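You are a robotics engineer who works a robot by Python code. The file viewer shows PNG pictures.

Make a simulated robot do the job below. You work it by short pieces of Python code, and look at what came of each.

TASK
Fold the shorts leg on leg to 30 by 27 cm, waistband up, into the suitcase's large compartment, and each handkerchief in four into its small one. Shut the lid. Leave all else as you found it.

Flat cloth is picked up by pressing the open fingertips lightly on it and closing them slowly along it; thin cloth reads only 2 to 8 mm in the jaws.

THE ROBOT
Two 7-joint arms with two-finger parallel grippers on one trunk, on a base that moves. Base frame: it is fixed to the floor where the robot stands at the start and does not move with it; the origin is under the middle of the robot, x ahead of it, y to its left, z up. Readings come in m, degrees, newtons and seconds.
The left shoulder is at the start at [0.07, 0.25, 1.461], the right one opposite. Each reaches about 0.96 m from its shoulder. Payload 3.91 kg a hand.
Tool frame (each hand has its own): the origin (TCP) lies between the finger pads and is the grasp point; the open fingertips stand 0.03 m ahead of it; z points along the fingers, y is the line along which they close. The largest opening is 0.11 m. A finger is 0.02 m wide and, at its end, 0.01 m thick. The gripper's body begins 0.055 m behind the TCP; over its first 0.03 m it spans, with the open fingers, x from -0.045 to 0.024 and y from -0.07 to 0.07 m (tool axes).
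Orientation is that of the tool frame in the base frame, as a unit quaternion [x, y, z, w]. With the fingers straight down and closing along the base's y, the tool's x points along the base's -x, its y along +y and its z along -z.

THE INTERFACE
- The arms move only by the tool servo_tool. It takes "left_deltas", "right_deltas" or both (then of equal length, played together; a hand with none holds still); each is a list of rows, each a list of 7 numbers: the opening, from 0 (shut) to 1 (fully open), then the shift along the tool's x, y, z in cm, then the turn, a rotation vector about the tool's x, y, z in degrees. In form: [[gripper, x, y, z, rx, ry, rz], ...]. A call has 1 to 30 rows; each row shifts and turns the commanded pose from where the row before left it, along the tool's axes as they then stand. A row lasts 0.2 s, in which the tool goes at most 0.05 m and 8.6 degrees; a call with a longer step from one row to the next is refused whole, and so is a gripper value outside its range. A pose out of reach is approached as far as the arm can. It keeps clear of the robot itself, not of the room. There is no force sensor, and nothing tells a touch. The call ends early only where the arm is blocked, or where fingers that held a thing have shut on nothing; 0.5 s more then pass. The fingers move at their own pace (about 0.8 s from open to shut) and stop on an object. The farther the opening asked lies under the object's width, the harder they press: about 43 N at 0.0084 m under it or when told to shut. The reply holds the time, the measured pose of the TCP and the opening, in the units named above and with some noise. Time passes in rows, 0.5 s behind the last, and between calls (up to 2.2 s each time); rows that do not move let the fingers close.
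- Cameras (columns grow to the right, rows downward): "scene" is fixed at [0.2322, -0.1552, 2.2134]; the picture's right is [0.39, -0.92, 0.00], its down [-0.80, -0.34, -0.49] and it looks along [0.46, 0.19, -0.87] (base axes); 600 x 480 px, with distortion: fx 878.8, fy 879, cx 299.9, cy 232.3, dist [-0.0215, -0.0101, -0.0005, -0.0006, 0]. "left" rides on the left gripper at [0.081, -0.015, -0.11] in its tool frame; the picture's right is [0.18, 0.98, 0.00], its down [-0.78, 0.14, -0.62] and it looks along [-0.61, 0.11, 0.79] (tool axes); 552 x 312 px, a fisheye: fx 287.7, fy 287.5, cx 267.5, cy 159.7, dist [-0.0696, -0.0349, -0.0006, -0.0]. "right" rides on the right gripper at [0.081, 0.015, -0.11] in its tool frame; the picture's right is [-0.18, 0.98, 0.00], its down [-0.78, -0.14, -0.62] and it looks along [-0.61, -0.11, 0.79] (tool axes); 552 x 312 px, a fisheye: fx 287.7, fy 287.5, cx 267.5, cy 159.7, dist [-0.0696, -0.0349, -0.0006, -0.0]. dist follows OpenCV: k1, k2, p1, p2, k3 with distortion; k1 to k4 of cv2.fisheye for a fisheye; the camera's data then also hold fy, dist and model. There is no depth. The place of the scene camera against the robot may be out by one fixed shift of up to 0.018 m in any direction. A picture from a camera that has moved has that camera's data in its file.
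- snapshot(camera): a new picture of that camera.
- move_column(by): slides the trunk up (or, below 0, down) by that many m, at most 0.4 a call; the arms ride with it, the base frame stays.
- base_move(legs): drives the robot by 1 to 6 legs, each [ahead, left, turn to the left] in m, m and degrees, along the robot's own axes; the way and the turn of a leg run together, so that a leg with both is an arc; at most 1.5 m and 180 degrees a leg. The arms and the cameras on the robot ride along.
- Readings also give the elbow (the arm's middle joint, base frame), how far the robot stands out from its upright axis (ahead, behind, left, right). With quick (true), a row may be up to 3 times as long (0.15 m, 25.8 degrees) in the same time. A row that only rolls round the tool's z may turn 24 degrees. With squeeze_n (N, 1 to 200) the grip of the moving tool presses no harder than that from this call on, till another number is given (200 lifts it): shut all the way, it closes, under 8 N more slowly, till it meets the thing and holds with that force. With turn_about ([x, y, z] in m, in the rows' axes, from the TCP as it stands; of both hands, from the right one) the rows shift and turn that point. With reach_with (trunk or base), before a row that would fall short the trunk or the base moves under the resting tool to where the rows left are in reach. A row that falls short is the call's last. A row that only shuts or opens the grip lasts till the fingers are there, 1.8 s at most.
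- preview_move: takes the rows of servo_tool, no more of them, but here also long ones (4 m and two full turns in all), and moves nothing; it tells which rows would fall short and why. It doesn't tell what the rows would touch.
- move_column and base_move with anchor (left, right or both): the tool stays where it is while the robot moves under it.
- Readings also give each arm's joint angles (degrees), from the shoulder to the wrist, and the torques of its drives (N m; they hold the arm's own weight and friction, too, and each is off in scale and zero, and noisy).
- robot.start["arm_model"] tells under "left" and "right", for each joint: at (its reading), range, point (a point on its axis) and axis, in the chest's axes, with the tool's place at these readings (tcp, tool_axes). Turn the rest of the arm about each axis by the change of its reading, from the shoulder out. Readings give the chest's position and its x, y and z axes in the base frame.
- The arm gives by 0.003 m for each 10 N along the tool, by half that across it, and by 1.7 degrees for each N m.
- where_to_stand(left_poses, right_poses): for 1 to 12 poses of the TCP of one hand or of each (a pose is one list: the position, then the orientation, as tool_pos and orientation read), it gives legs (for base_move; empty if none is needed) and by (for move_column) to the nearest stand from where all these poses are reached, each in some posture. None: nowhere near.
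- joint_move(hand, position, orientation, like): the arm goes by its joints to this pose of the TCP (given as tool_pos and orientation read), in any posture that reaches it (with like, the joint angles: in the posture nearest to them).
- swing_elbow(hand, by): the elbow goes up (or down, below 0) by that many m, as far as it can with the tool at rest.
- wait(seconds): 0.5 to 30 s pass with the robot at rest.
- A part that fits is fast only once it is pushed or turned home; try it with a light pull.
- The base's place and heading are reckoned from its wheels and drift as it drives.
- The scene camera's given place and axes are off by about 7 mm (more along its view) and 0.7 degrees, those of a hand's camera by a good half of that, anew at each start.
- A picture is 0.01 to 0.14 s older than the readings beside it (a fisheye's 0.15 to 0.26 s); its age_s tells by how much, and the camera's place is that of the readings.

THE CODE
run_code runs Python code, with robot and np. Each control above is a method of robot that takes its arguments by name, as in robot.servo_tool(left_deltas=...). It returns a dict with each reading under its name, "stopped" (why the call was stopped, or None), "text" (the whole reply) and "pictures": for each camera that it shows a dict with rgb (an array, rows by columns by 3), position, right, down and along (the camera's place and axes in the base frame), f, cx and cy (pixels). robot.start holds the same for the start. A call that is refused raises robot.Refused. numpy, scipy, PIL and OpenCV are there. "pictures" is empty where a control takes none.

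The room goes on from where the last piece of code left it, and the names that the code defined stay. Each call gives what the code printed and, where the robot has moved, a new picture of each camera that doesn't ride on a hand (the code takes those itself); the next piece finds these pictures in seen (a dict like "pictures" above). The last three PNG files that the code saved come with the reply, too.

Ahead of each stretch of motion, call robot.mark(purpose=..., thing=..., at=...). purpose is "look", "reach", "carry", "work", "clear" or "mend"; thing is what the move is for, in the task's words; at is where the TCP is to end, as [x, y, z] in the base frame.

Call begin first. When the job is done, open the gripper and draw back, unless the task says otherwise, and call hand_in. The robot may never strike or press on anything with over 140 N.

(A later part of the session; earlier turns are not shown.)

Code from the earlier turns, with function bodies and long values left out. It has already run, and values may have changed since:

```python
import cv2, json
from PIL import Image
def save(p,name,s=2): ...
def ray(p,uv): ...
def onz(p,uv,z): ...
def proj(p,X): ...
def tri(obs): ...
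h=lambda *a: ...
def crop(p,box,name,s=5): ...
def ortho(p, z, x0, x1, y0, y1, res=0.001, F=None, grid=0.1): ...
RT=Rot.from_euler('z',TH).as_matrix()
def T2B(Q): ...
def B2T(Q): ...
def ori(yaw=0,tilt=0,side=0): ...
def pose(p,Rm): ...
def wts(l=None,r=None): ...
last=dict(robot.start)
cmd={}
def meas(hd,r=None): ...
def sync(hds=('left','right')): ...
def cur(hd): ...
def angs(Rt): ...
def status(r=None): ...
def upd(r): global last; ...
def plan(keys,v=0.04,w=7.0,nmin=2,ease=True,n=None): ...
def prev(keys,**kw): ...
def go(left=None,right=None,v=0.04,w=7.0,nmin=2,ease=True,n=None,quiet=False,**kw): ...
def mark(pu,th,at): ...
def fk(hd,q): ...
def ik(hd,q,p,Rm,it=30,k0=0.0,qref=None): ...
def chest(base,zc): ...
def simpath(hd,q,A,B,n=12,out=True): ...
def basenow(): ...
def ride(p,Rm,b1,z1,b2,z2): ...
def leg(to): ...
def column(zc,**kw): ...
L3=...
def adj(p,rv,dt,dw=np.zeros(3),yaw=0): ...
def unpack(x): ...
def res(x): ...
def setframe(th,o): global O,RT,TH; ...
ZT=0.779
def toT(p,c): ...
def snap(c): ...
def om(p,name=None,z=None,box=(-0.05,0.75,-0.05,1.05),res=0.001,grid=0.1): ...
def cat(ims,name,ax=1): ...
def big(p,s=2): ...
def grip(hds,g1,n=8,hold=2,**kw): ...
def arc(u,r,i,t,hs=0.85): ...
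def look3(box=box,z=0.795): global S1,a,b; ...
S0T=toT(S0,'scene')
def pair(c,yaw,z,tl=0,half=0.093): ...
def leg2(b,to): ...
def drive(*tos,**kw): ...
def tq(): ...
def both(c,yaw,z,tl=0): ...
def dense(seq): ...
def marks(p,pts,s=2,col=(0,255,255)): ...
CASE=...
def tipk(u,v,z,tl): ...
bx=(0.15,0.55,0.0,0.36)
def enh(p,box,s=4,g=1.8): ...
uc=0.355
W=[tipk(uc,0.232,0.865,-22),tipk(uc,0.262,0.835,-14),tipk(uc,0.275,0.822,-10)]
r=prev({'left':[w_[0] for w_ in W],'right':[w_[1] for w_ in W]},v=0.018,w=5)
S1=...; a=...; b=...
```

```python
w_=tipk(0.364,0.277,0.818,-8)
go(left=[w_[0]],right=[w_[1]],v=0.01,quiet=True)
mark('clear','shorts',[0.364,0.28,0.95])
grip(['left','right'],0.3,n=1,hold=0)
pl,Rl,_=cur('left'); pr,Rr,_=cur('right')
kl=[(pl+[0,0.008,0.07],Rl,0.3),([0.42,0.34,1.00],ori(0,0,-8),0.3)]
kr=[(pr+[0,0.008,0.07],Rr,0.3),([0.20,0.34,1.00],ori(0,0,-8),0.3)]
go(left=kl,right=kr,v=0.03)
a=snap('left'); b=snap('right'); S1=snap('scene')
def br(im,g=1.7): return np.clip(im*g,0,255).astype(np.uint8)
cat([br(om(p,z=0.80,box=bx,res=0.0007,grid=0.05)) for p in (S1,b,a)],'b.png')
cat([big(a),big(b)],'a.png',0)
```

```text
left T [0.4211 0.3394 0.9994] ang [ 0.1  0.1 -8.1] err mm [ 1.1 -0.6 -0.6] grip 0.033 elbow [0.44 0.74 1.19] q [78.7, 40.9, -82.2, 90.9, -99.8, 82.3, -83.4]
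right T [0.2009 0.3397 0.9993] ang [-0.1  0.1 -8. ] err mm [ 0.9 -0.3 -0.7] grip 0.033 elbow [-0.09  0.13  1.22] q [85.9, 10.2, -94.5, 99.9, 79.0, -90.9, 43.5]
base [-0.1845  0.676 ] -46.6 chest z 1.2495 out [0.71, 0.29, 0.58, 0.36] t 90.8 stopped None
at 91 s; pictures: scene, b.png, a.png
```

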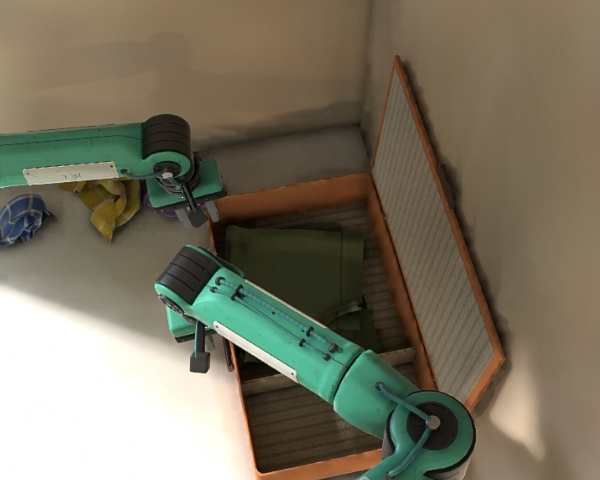

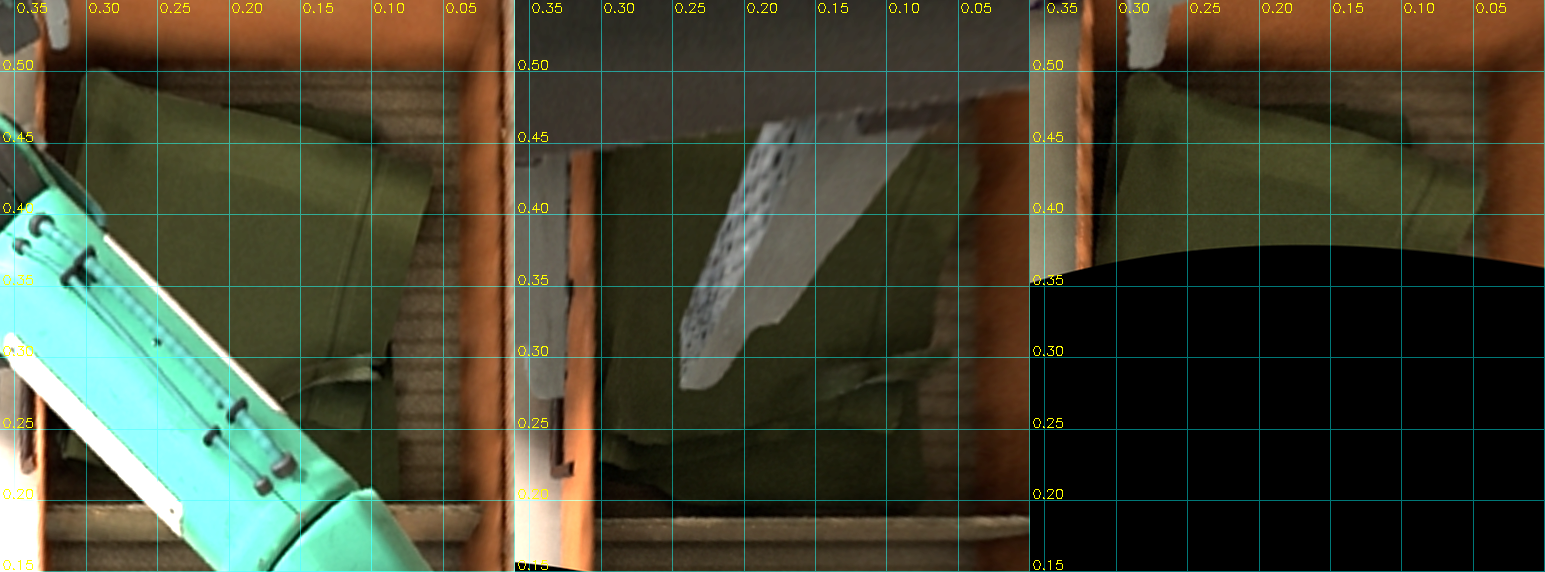

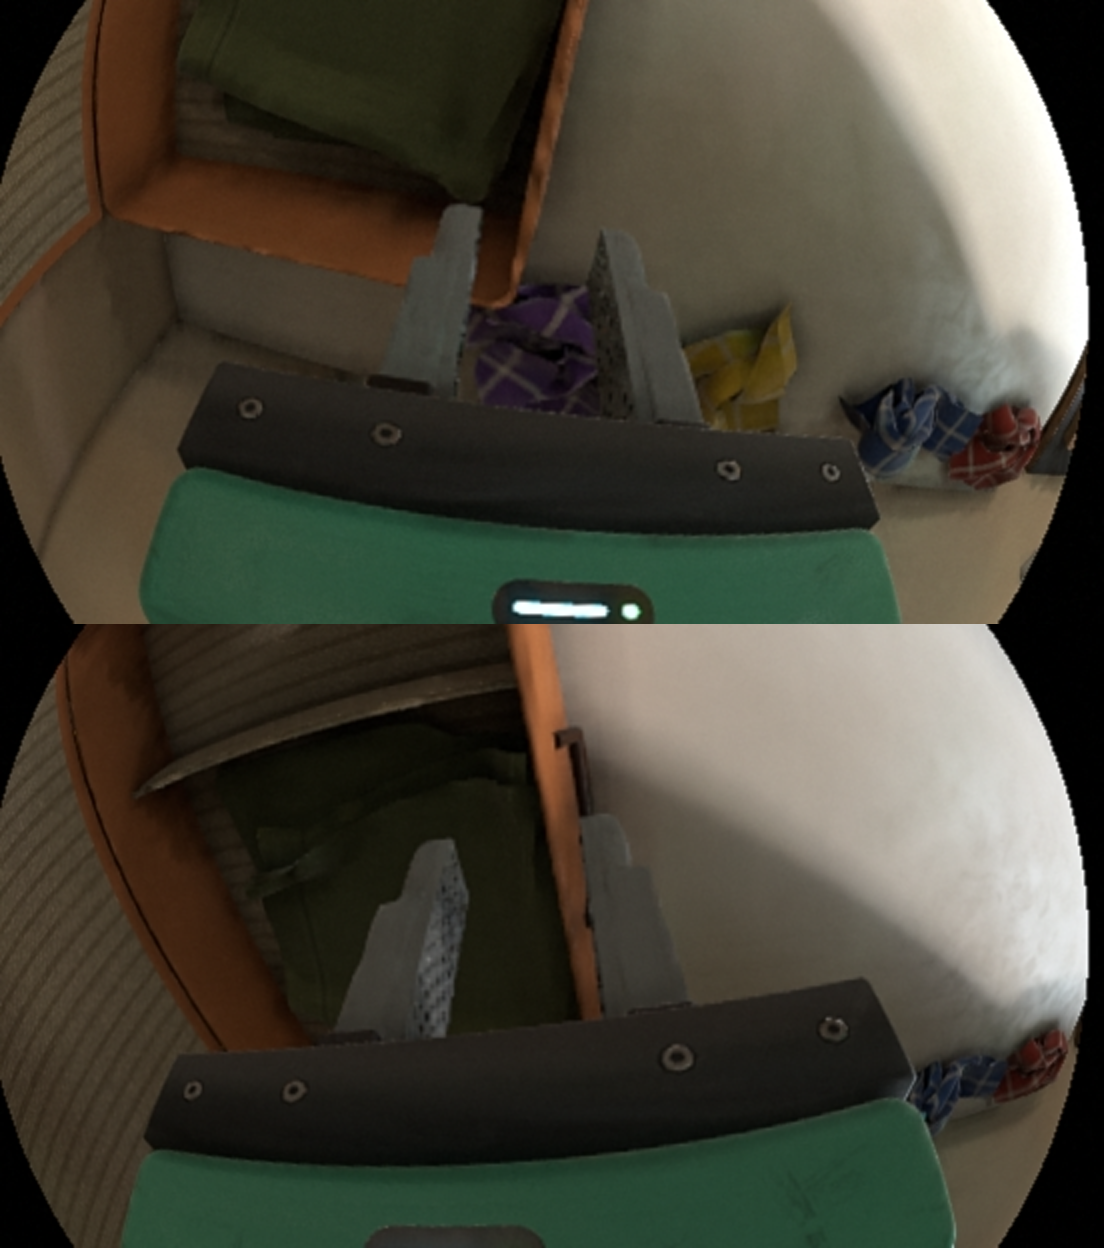

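```python
print('yellow corner',tri([(S0T,h(219,484)),(a,h(791,305)),(toT(L3,'left'),h(33,227))]))
def simkeys(keys,**kw):
    rows,fin=plan(keys,**kw); b=basenow(); c,Rc=chest(b,last['chest position'][2]); out={}
    for hd in fin:
        q=np.array(last[hd+'_joint angles']); ev=[];ez=[];er=0;bad=[]
        for p,Rm,g in fin[hd]:
            pt=B2T(p); Rt=RT.T@Rm
            q,e=ik(hd,q,Rc.T@(pt-c),Rc.T@Rt,it=12); el=Rc@fk(hd,q)[2][3]+c
            ev.append(el[1]); ez.append(el[2]); er=max(er,e)
            body=np.array([[x,y,z] for x in(-0.045,0.024) for y in np.linspace(-0.07,0.07,5) for z in(-0.055,-0.085)]+[[0.10,y,z] for y in(-0.03,0.03) for z in(-0.095,-0.13)])@Rt.T+pt
            if body[:,0].max()>0.69: bad.append('backwall')
            if body[:,1].min()<0.03: bad.append('lid')
            if body[:,2].min()<ZT+0.008: bad.append('table')
            near=(body[:,0]>0.0)&(body[:,0]<0.53)&(body[:,1]<0.35)&(body[:,2]<0.884)
            inside=(body[:,0]>0.025)&(body[:,0]<0.50)&(body[:,1]<0.315)&(body[:,1]>0.04)&(body[:,2]>0.845)
            if (near&~inside).any(): bad.append('case')
        out[hd]=dict(minv=round(min(ev),3),minz=round(min(ez),3),err=round(er,3),q=q.round(0).tolist(),bad=sorted(set(bad)))
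    return out
def safe(left=None,right=None,allow=(),**kw):
    keys={}
    if left is not None: keys['left']=left
    if right is not None: keys['right']=right
    pk={k:v for k,v in kw.items() if k in('v','w','nmin','ease','n')}
    s=simkeys(keys,**pk); r=prev(keys,**pk)
    ok='every row' in r['text'] and all(v['minv']>0.095 and not (set(v['bad'])-set(allow)) for v in s.values())
    if not ok: print('NOT RUN',s); return False
    r=go(left=left,right=right,**kw); return not r['stopped']
bH=[-0.20,0.69,-10]
mark('reach','yellow handkerchief',[0.52,0.52,0.82])
drive(bH)
a=snap('left'); b=snap('right'); S1=snap('scene')
cat([marks(a,CASE),marks(b,CASE)],'a.png',0)
om(S1,'b.png',z=0.80,box=(0.0,0.75,0.0,0.75),res=0.0007,grid=0.05);
```

```text
yellow corner (array([0.5227, 0.5165, 0.785 ]), [array([1.9, 0. ]), array([ 2.2, -0.9]), array([0.3, 2.2])])
left T [0.4874 0.7865 0.9994] ang [37.2  0.1 -8.1] err mm [0. 0. 0.] grip 0.033 elbow [0.26 1.12 1.19] q [78.7, 40.8, -82.2, 90.9, -99.8, 82.3, -83.4]
right T [0.3117 0.6539 0.9991] ang [36.9  0.1 -7.9] err mm [0. 0. 0.] grip 0.033 elbow [0.21 0.32 1.22] q [85.9, 10.2, -94.5, 99.9, 79.0, -90.9, 43.5]
base [-0.2001  0.6917] -9.6 chest z 1.2496 out [0.71, 0.29, 0.58, 0.36] t 93.1 stopped None
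at 93 s; pictures: scene, a.png, b.png
```

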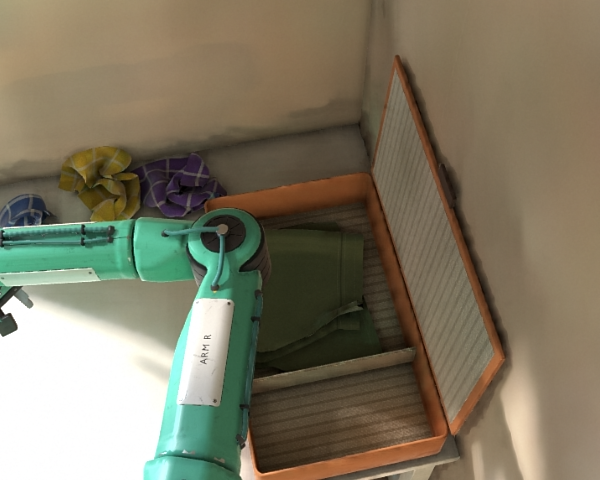

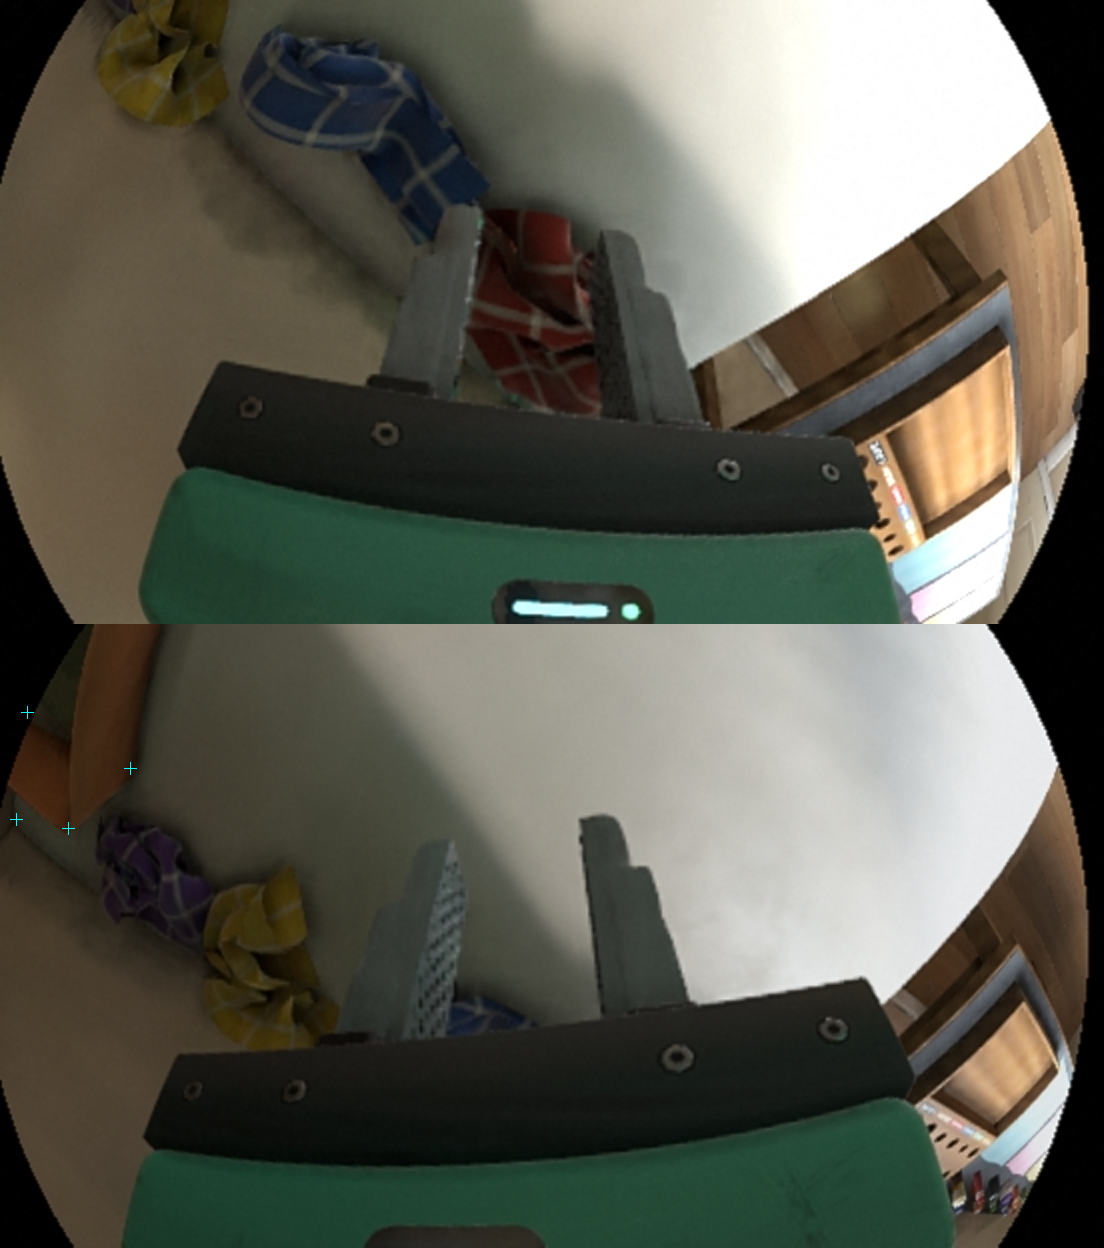

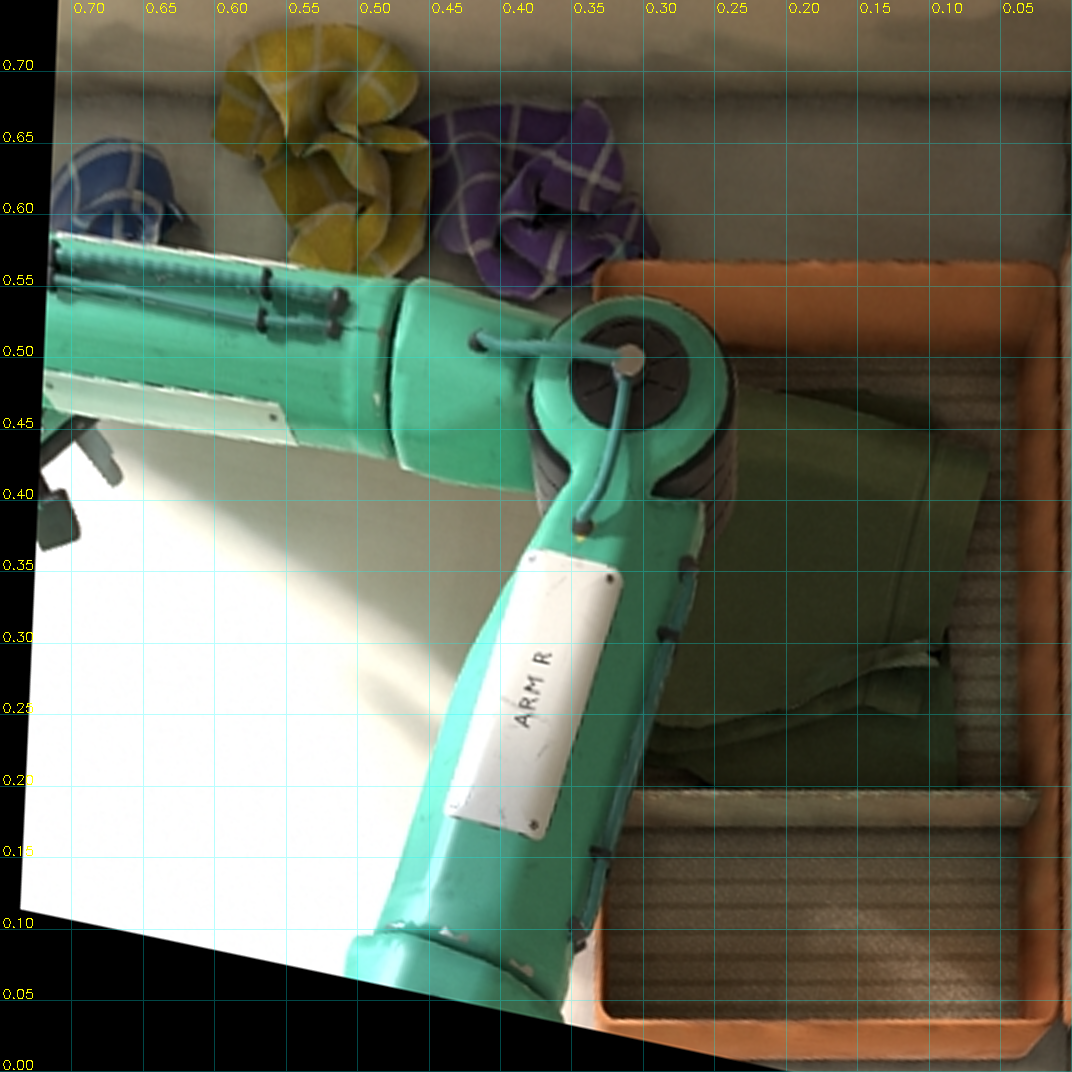

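```python
mark('reach','yellow handkerchief',[0.53,0.52,0.82])
safe(left=[([0.40,0.78,0.98],ori(-5,0),0.35)],right=[([0.51,0.52,0.90],ori(0,8),0.4)])
a=snap('left'); b2=snap('right'); S1=snap('scene')
cat([br(big(a),1.4),br(big(b2),1.4)],'a.png',0)
Image.fromarray(enh(b2,(170,0,380,210),5,1.6)).save('b.png')
```

```text
8 rows: every row is in reach
left T [0.3995 0.78   0.9799] ang [-5.2  0.1 -0.1] err mm [-0.5 -0.  -0.1] grip 0.039 elbow [0.26 1.12 1.19] q [78.9, 42.2, -86.9, 103.4, -99.4, 87.4, -114.1]
right T [0.5096 0.5195 0.9006] ang [0.1 7.9 0.1] err mm [-0.4 -0.5  0.6] grip 0.044 elbow [0.19 0.29 1.16] q [76.3, 13.4, -90.8, 63.2, 74.4, -74.3, 41.9]
base [-0.2     0.6917] -9.7 chest z 1.2501 out [0.77, 0.29, 0.58, 0.4] t 95.1 stopped None
at 95 s; pictures: scene, a.png, b.png
```

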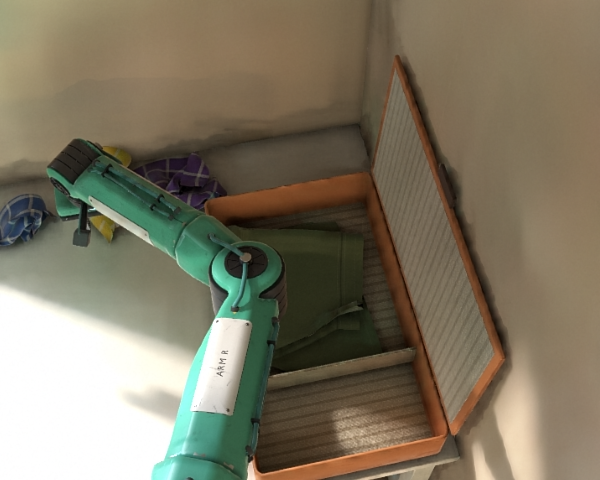

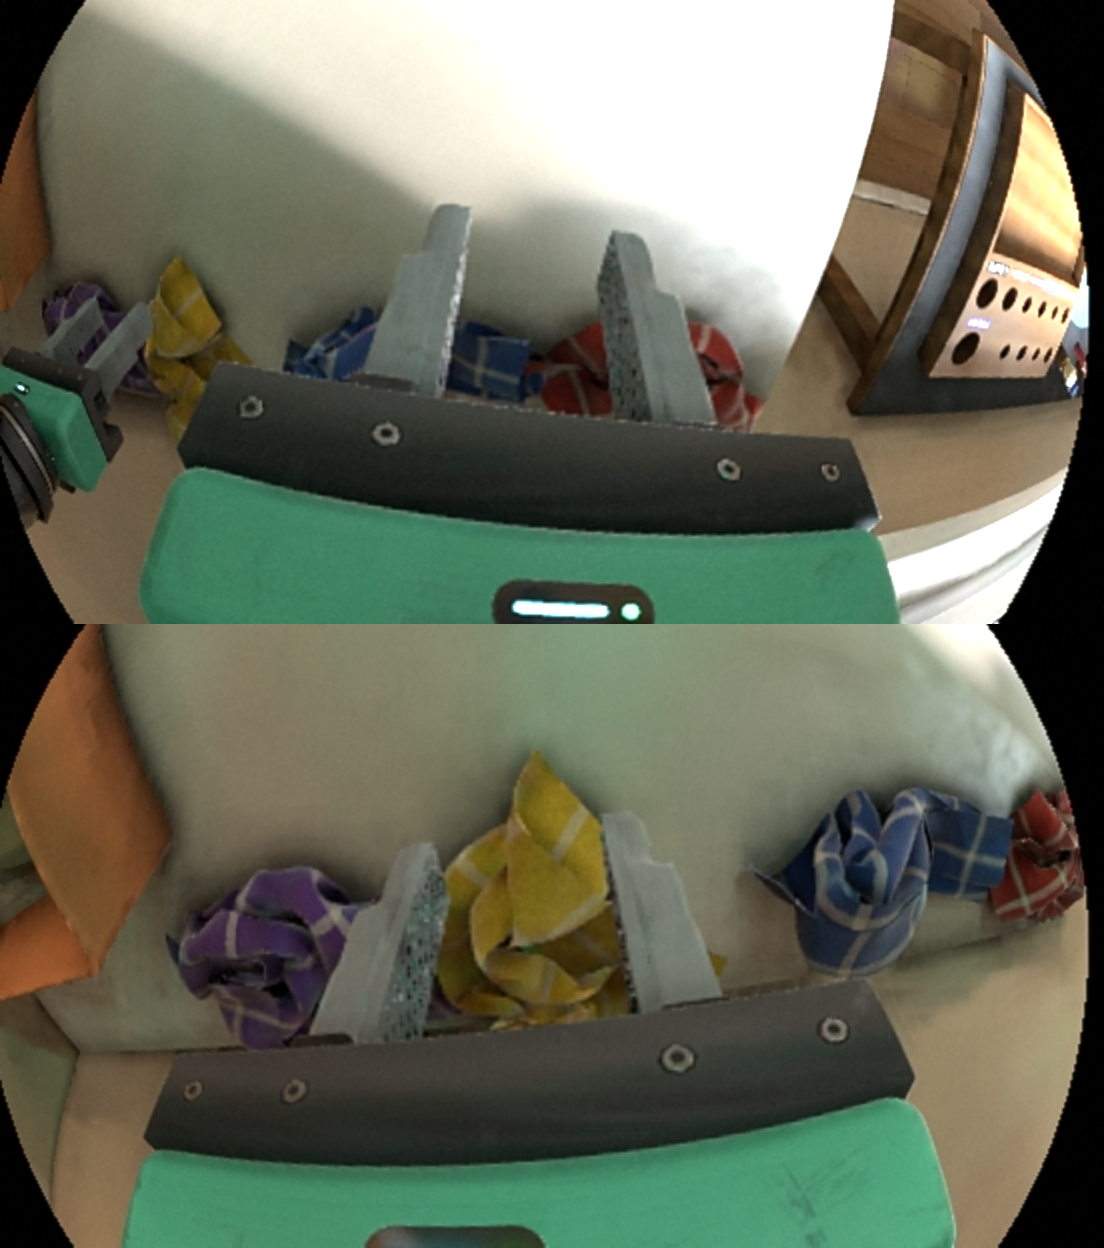

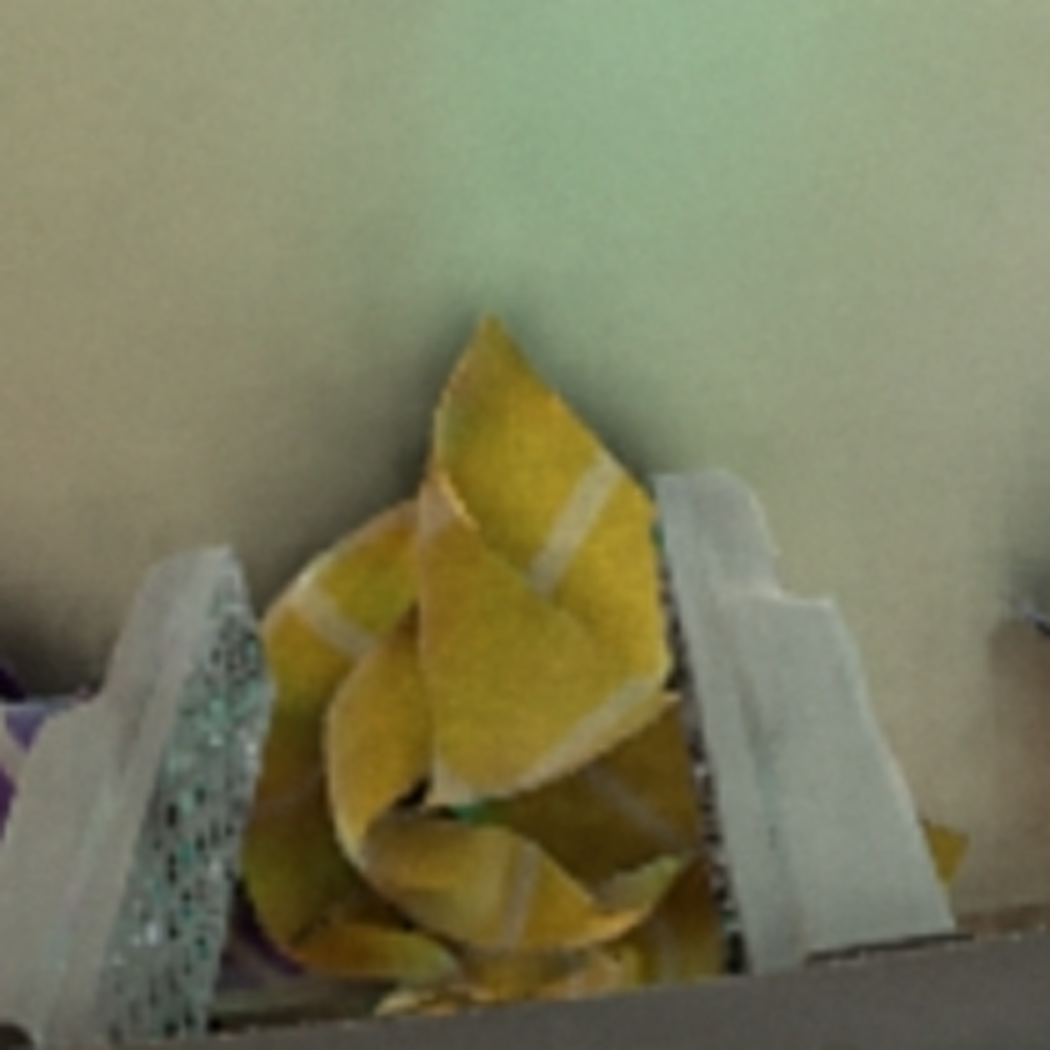

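```python
print(tri([(b2,h(536,127)),(a,h(178,256)),(S0T,h(219,484))]), onz(b2,[h(536,127),h(514,165),h(570,170)],0.785))
def tip(p,Rm): return np.array(p,float)-0.03*Rm[:,2]
def zerr(hd): return (meas(hd)[0]-cmd[hd][0])[2]
Rg=ori(0,5)
t0=tq()
safe(right=[(tip([0.533,0.522,0.805],Rg),Rg,0.4),(tip([0.533,0.522,0.7795],Rg),Rg,0.4)],v=0.02)
print((tq()['right']-t0['right']).round(1))
b1=snap('right')
mark('work','yellow handkerchief',[0.533,0.522,0.81])
grip(['right'],0.0,n=2,hold=0); status()
b=snap('right')
cat([enh(b1,(170,20,380,210),3,1.5),enh(b,(170,20,380,210),3,1.5)],'a.png')
```

```text
(array([0.5211, 0.5203, 0.7864]), [array([-1.6, -1.2]), array([0.2, 1.7]), array([-0.2,  0.8])]) [[0.5232 0.5212 0.785 ]
 [0.5398 0.5089 0.785 ]
 [0.5465 0.5321 0.785 ]]
7 rows: every row is in reach
left T [0.3993 0.7805 0.9802] ang [-5.1  0.2 -0.1] err mm [-0.7  0.5  0.2] grip 0.039 elbow [0.26 1.12 1.19] q [78.9, 42.2, -86.9, 103.3, -99.3, 87.4, -114.1]
right T [0.5308 0.5226 0.8131] ang [0.1 5.2 0.1] err mm [0.4 0.6 3.7] grip 0.044 elbow [0.2  0.36 1.11] q [70.2, 4.3, -91.6, 42.9, 75.7, -68.9, 31.5]
base [-0.2     0.6917] -9.7 chest z 1.2497 out [0.79, 0.29, 0.58, 0.33] t 96.8 stopped None
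[-5.  -0.6 -3.   0.   0.2 -0.4 -0. ]
left T [0.3995 0.7803 0.98  ] ang [-5.1  0.1 -0.1] err mm [-0.5  0.3  0. ] grip 0.039 elbow [0.26 1.12 1.19] q [78.9, 42.1, -86.9, 103.2, -99.3, 87.4, -114.2]
right T [0.5307 0.5226 0.813 ] ang [0.2 4.9 0.1] err mm [0.3 0.6 3.6] grip 0.0018 elbow [0.2  0.36 1.11] q [70.2, 4.1, -91.5, 42.4, 75.9, -69.1, 31.0]
base [-0.2001  0.6917] -9.7 chest z 1.2496 out [0.79, 0.29, 0.58, 0.33] t 98.2 stopped None
at 98 s; pictures: scene, a.png
```

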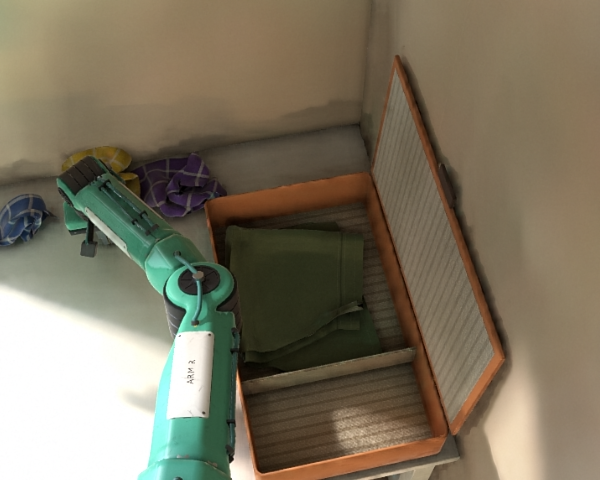

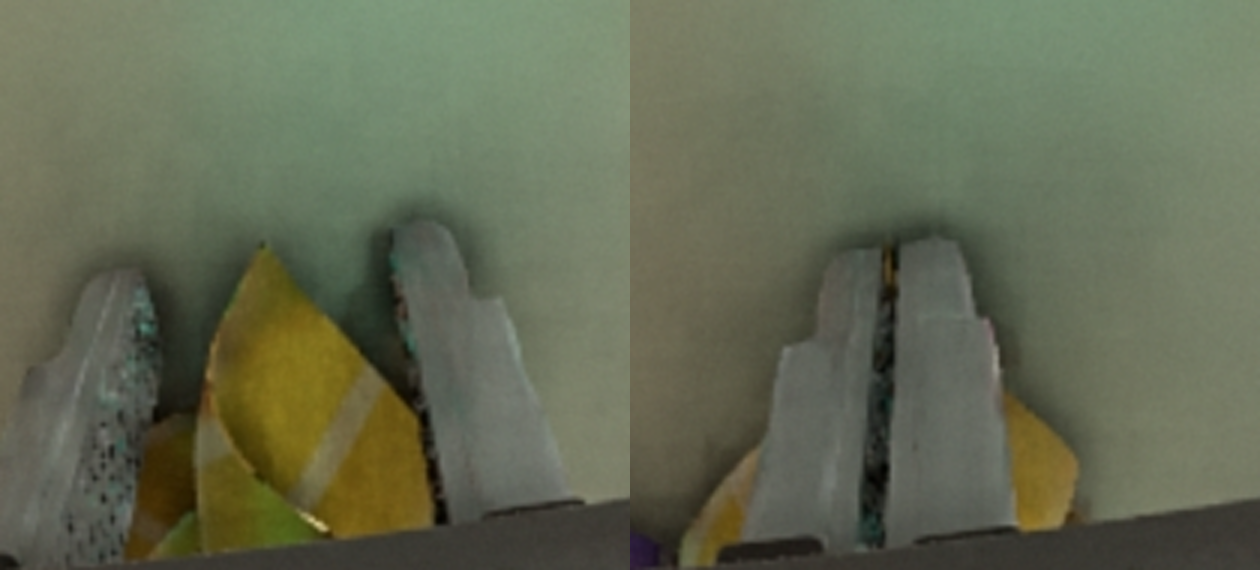

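```python
mark('carry','yellow handkerchief',[0.40,0.56,1.21])
safe(right=[([0.525,0.523,0.88],ori(0,5),0),([0.48,0.54,1.05],ori(0,0),0),([0.40,0.56,1.21],ori(0,0),0)],v=0.04)
def look(g=1.3):
    global a,b,S1
    a=snap('left'); b=snap('right'); S1=snap('scene'); cat([br(big(a),g),br(big(b),g)],'a.png',0)
look()
```

```text
13 rows: every row is in reach
left T [0.3998 0.78   0.9798] ang [-5.1  0.1 -0.1] err mm [-0.2 -0.  -0.2] grip 0.039 elbow [0.26 1.12 1.19] q [78.9, 42.1, -86.9, 103.3, -99.3, 87.4, -114.1]
right T [0.3993 0.5611 1.2102] ang [ 0.2 -0.1 -0.3] err mm [-0.7  1.1  0.2] grip 0.0018 elbow [0.18 0.27 1.33] q [101.1, 17.7, -83.0, 83.6, 99.2, -101.5, 57.4]
base [-0.2     0.6917] -9.7 chest z 1.2497 out [0.66, 0.29, 0.58, 0.43] t 102.0 stopped None
at 102 s; pictures: scene, a.png
```

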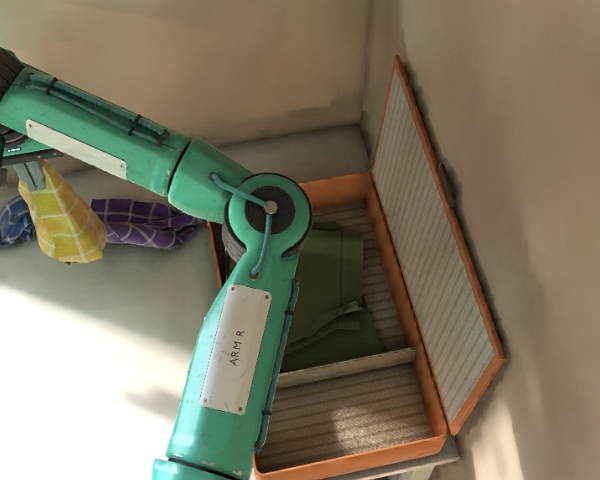

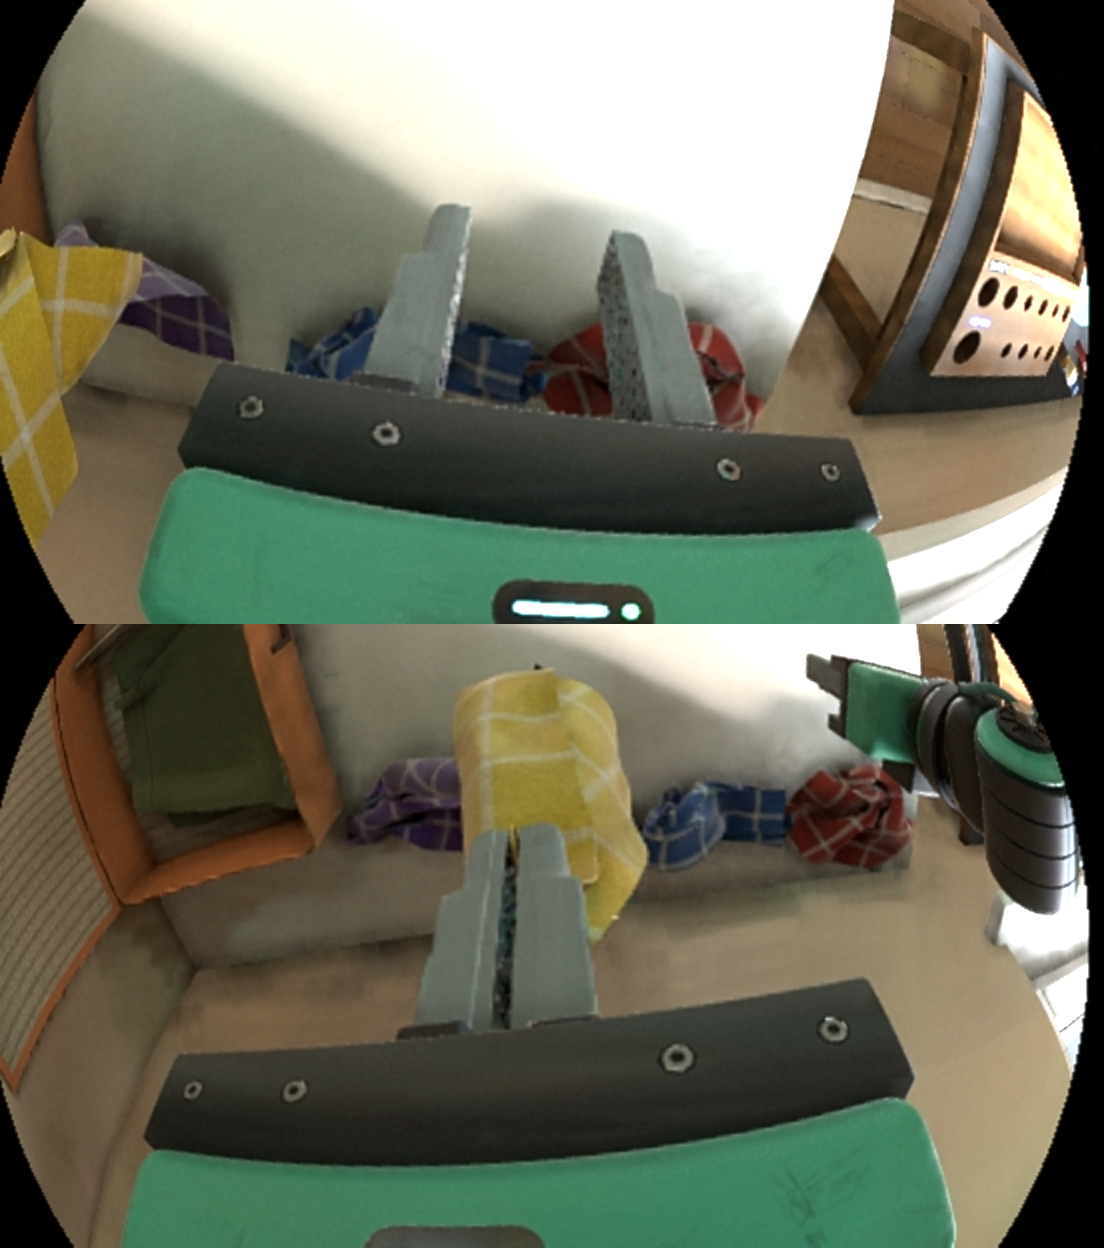

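```python
cat([enh(S1,(0,140,130,280),6,1.2),enh(b,(200,0,350,170),5,1.2)],'a.png')
Image.fromarray(enh(a,(0,90,130,290),5,1.2)).save('b.png')
```

```text
at 102 s; pictures: a.png, b.png
```

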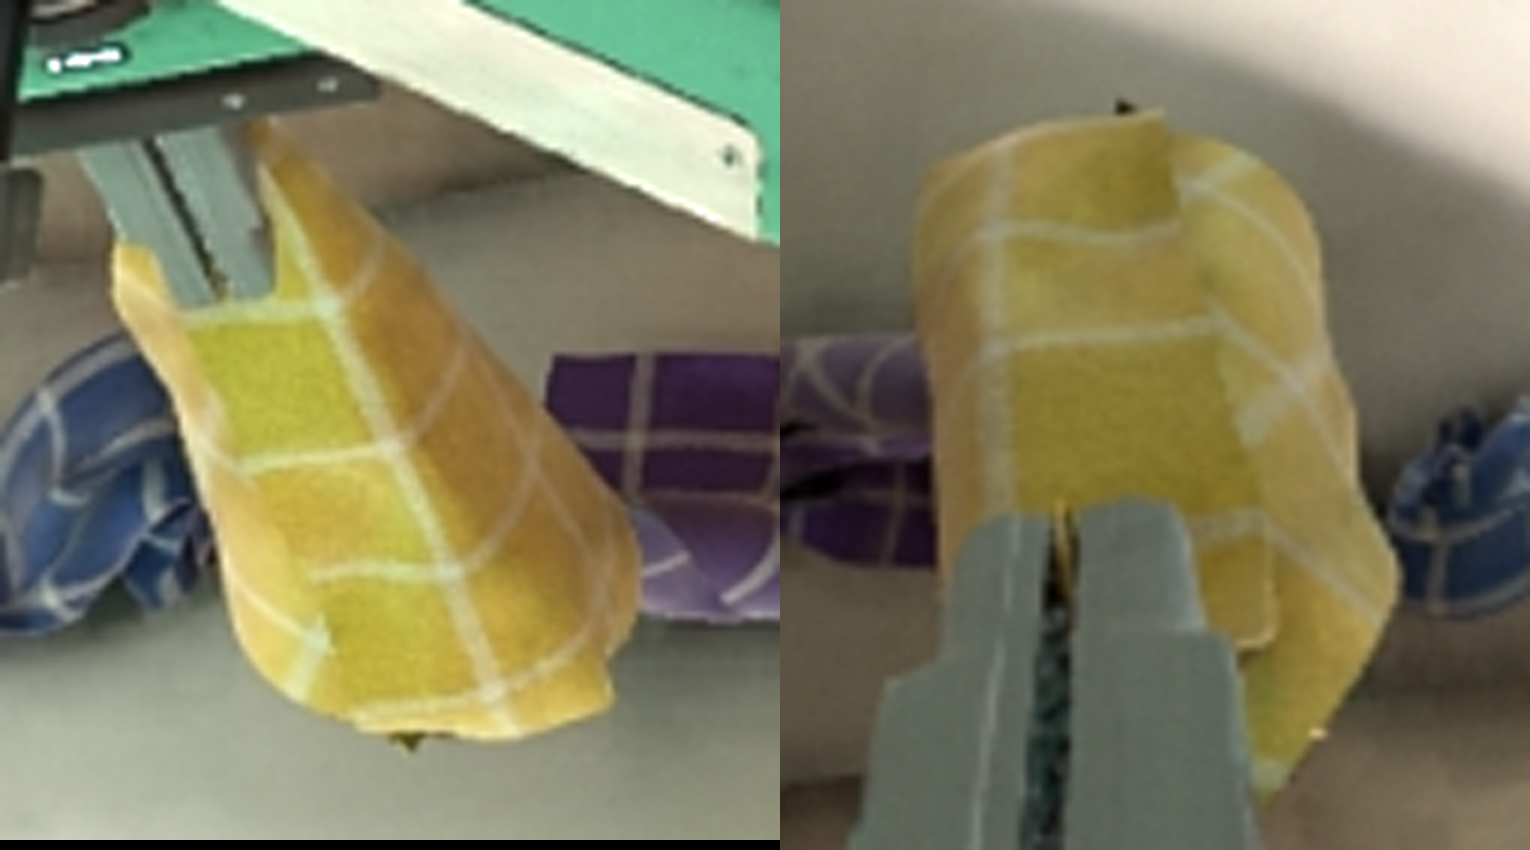

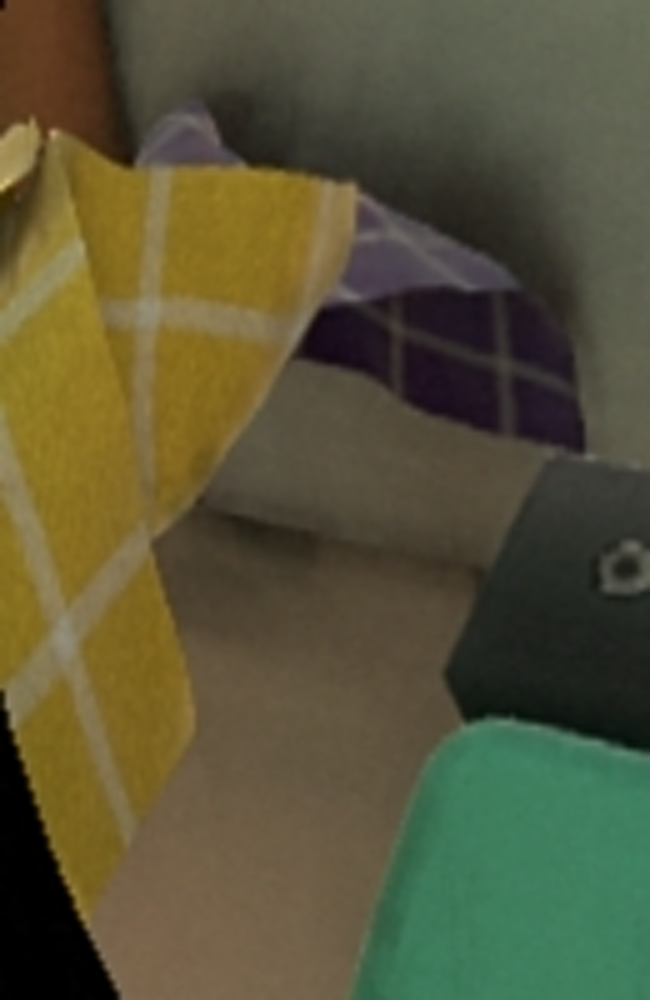

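```python
print('C',tri([(b,(269,20)),(S1,(68,265))]),'B',tri([(b,(277,23)),(S1,(59.5,260))]))
def dragkeys(end,ang,L,Rm,extra=0.06,hend=0.03,g=0):
    e=np.array([np.cos(np.radians(ang)),np.sin(np.radians(ang)),0]); tot=L+extra
    prof=[(0,1.03),(0.03,0.98),(0.18,0.87),(0.40,0.68),(0.62,0.46),(0.84,0.23),(1.02,hend/L+0.03),(tot/L,hend/L)]
    st=np.array([end[0],end[1],ZT])-e*tot
    return [(tip(st+e*s*L+[0,0,hh*L],Rm(i/(len(prof)-1)) if callable(Rm) else Rm),Rm(i/(len(prof)-1)) if callable(Rm) else Rm,g) for i,(s,hh) in enumerate(prof)]
kr=dragkeys((0.41,0.46),-45,0.36,ori(-45,0))
print(kr[0][0])
kl=[([0.33,0.97,1.02],ori(-15,-10,-20),0.35)]
keys={'left':kl,'right':kr[:1]}
print(simkeys(keys)); prev(keys)
```

```text
C (array([0.3804, 0.5645, 0.9751]), [array([-0.7,  0.5]), array([-0.5,  0.4])]) B (array([0.3825, 0.5736, 0.9922]), [array([-0.6,  0.4]), array([-0.4,  0.3])])
[0.113  0.757  1.1798]
{'left': {'minv': np.float64(1.125), 'minz': np.float64(1.191), 'err': np.float64(0.0), 'q': [74.0, 72.0, -80.0, 108.0, -74.0, 86.0, -153.0], 'bad': []}, 'right': {'minv': np.float64(0.271), 'minz': np.float64(1.325), 'err': np.float64(0.0), 'q': [107.0, -1.0, -83.0, 115.0, 108.0, -89.0, 152.0], 'bad': []}}
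11 rows: every row is in reach
at 104 s; pictures: scene
```

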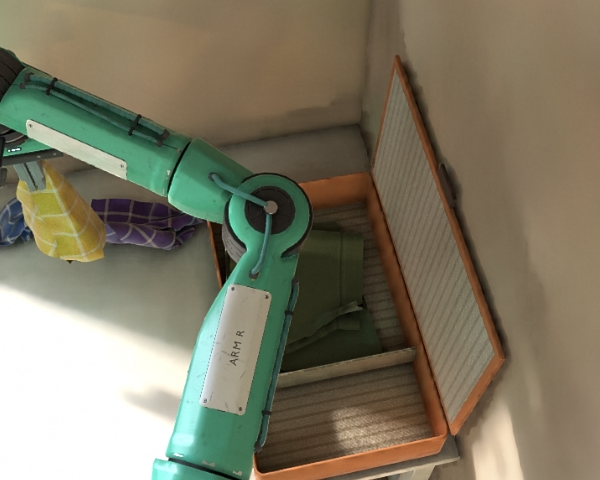

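```python
kr=dragkeys((0.41,0.46),-45,0.32,ori(-45,0),extra=0.08)
kl=[([0.33,0.97,1.02],ori(-15,-10,-20),0.35)]
mark('work','yellow handkerchief',[0.41,0.46,0.84])
if safe(left=kl+[(None,)]*(len(kr)-1),right=kr,v=0.04):
    look(1.1)
    bxw=(0.0,0.62,0.33,0.95)
    cat([om(p,box=bxw,res=0.001,grid=0.05) for p in (S1,a)],'b.png')
```

```text
37 rows: every row is in reach
left T [0.3299 0.9706 1.0197] ang [-14.8 -10.  -20. ] err mm [-0.1  0.6 -0.3] grip 0.039 elbow [0.1  1.28 1.22] q [74.1, 73.5, -79.1, 110.0, -73.5, 85.9, -151.8]
right T [0.4093 0.461  0.8401] ang [-44.9  -0.    0.1] err mm [-0.7  1.   1.1] grip 0.0018 elbow [0.16 0.22 1.18] q [80.7, 24.4, -108.9, 79.3, 85.3, -65.9, 92.4]
base [-0.2     0.6917] -9.7 chest z 1.2496 out [0.7, 0.29, 0.7, 0.48] t 113.6 stopped None
at 114 s; pictures: scene, a.png, b.png
```

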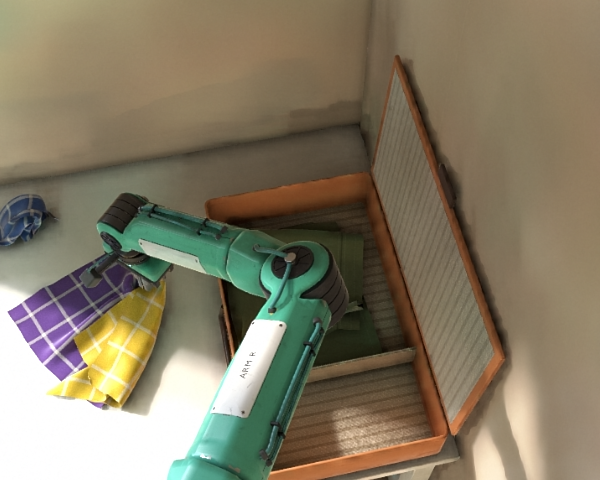

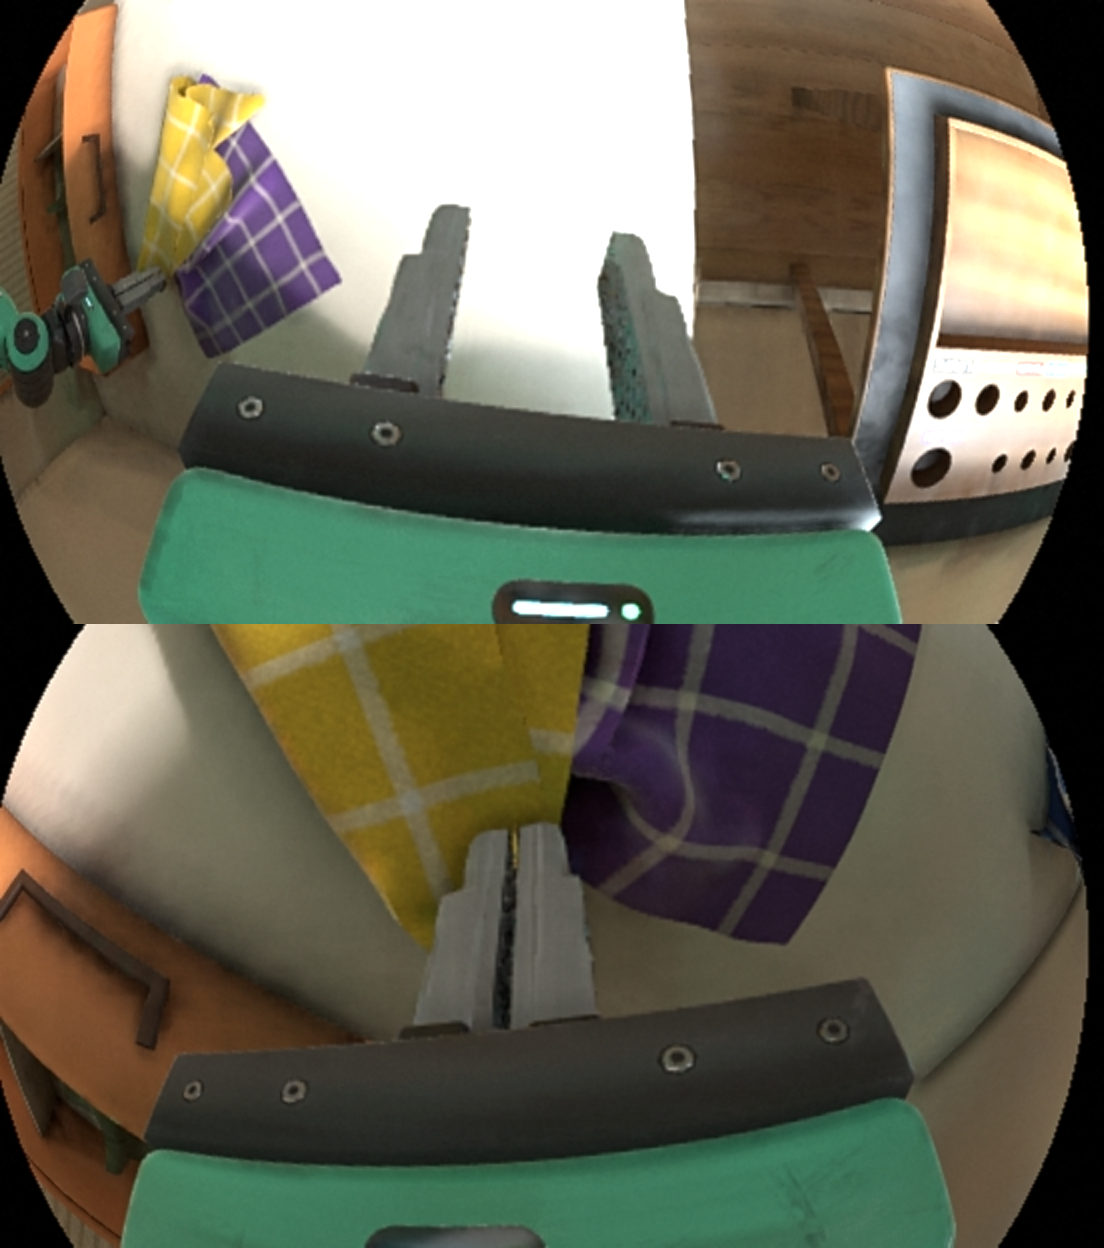

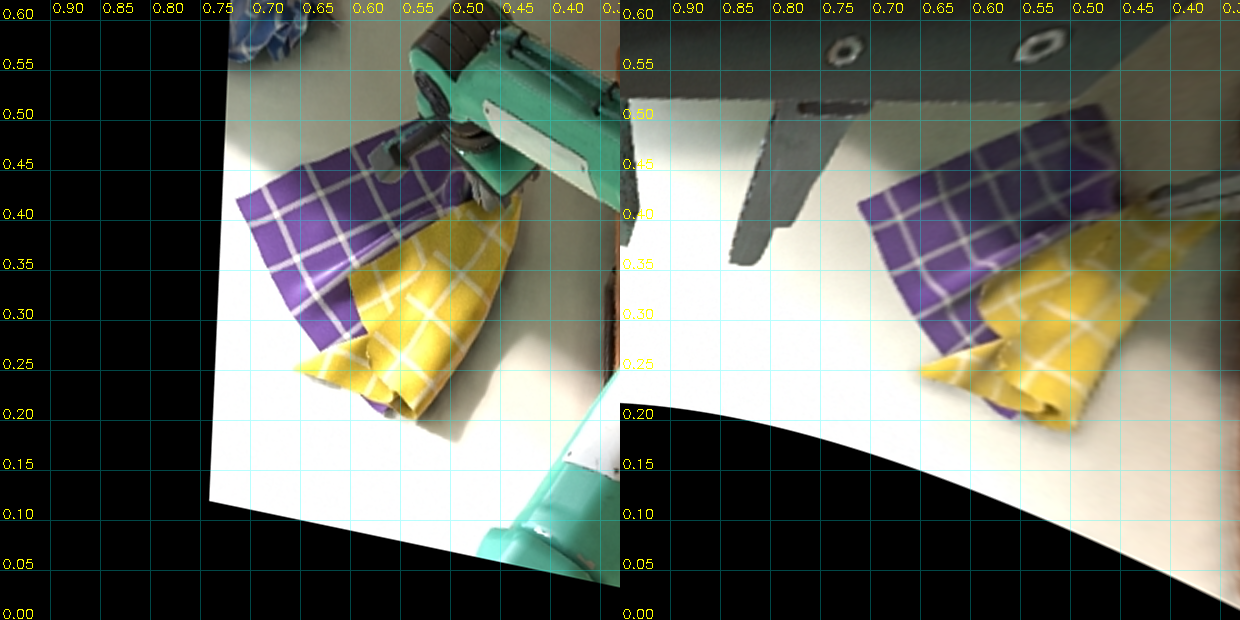

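```python
om(S1,'a.png',box=(0.15,0.55,0.38,0.76),res=0.0004,grid=0.05)
Image.fromarray(enh(a,(55,25,185,185),7,1.0)).save('b.png')
```

```text
at 114 s; pictures: a.png, b.png
```

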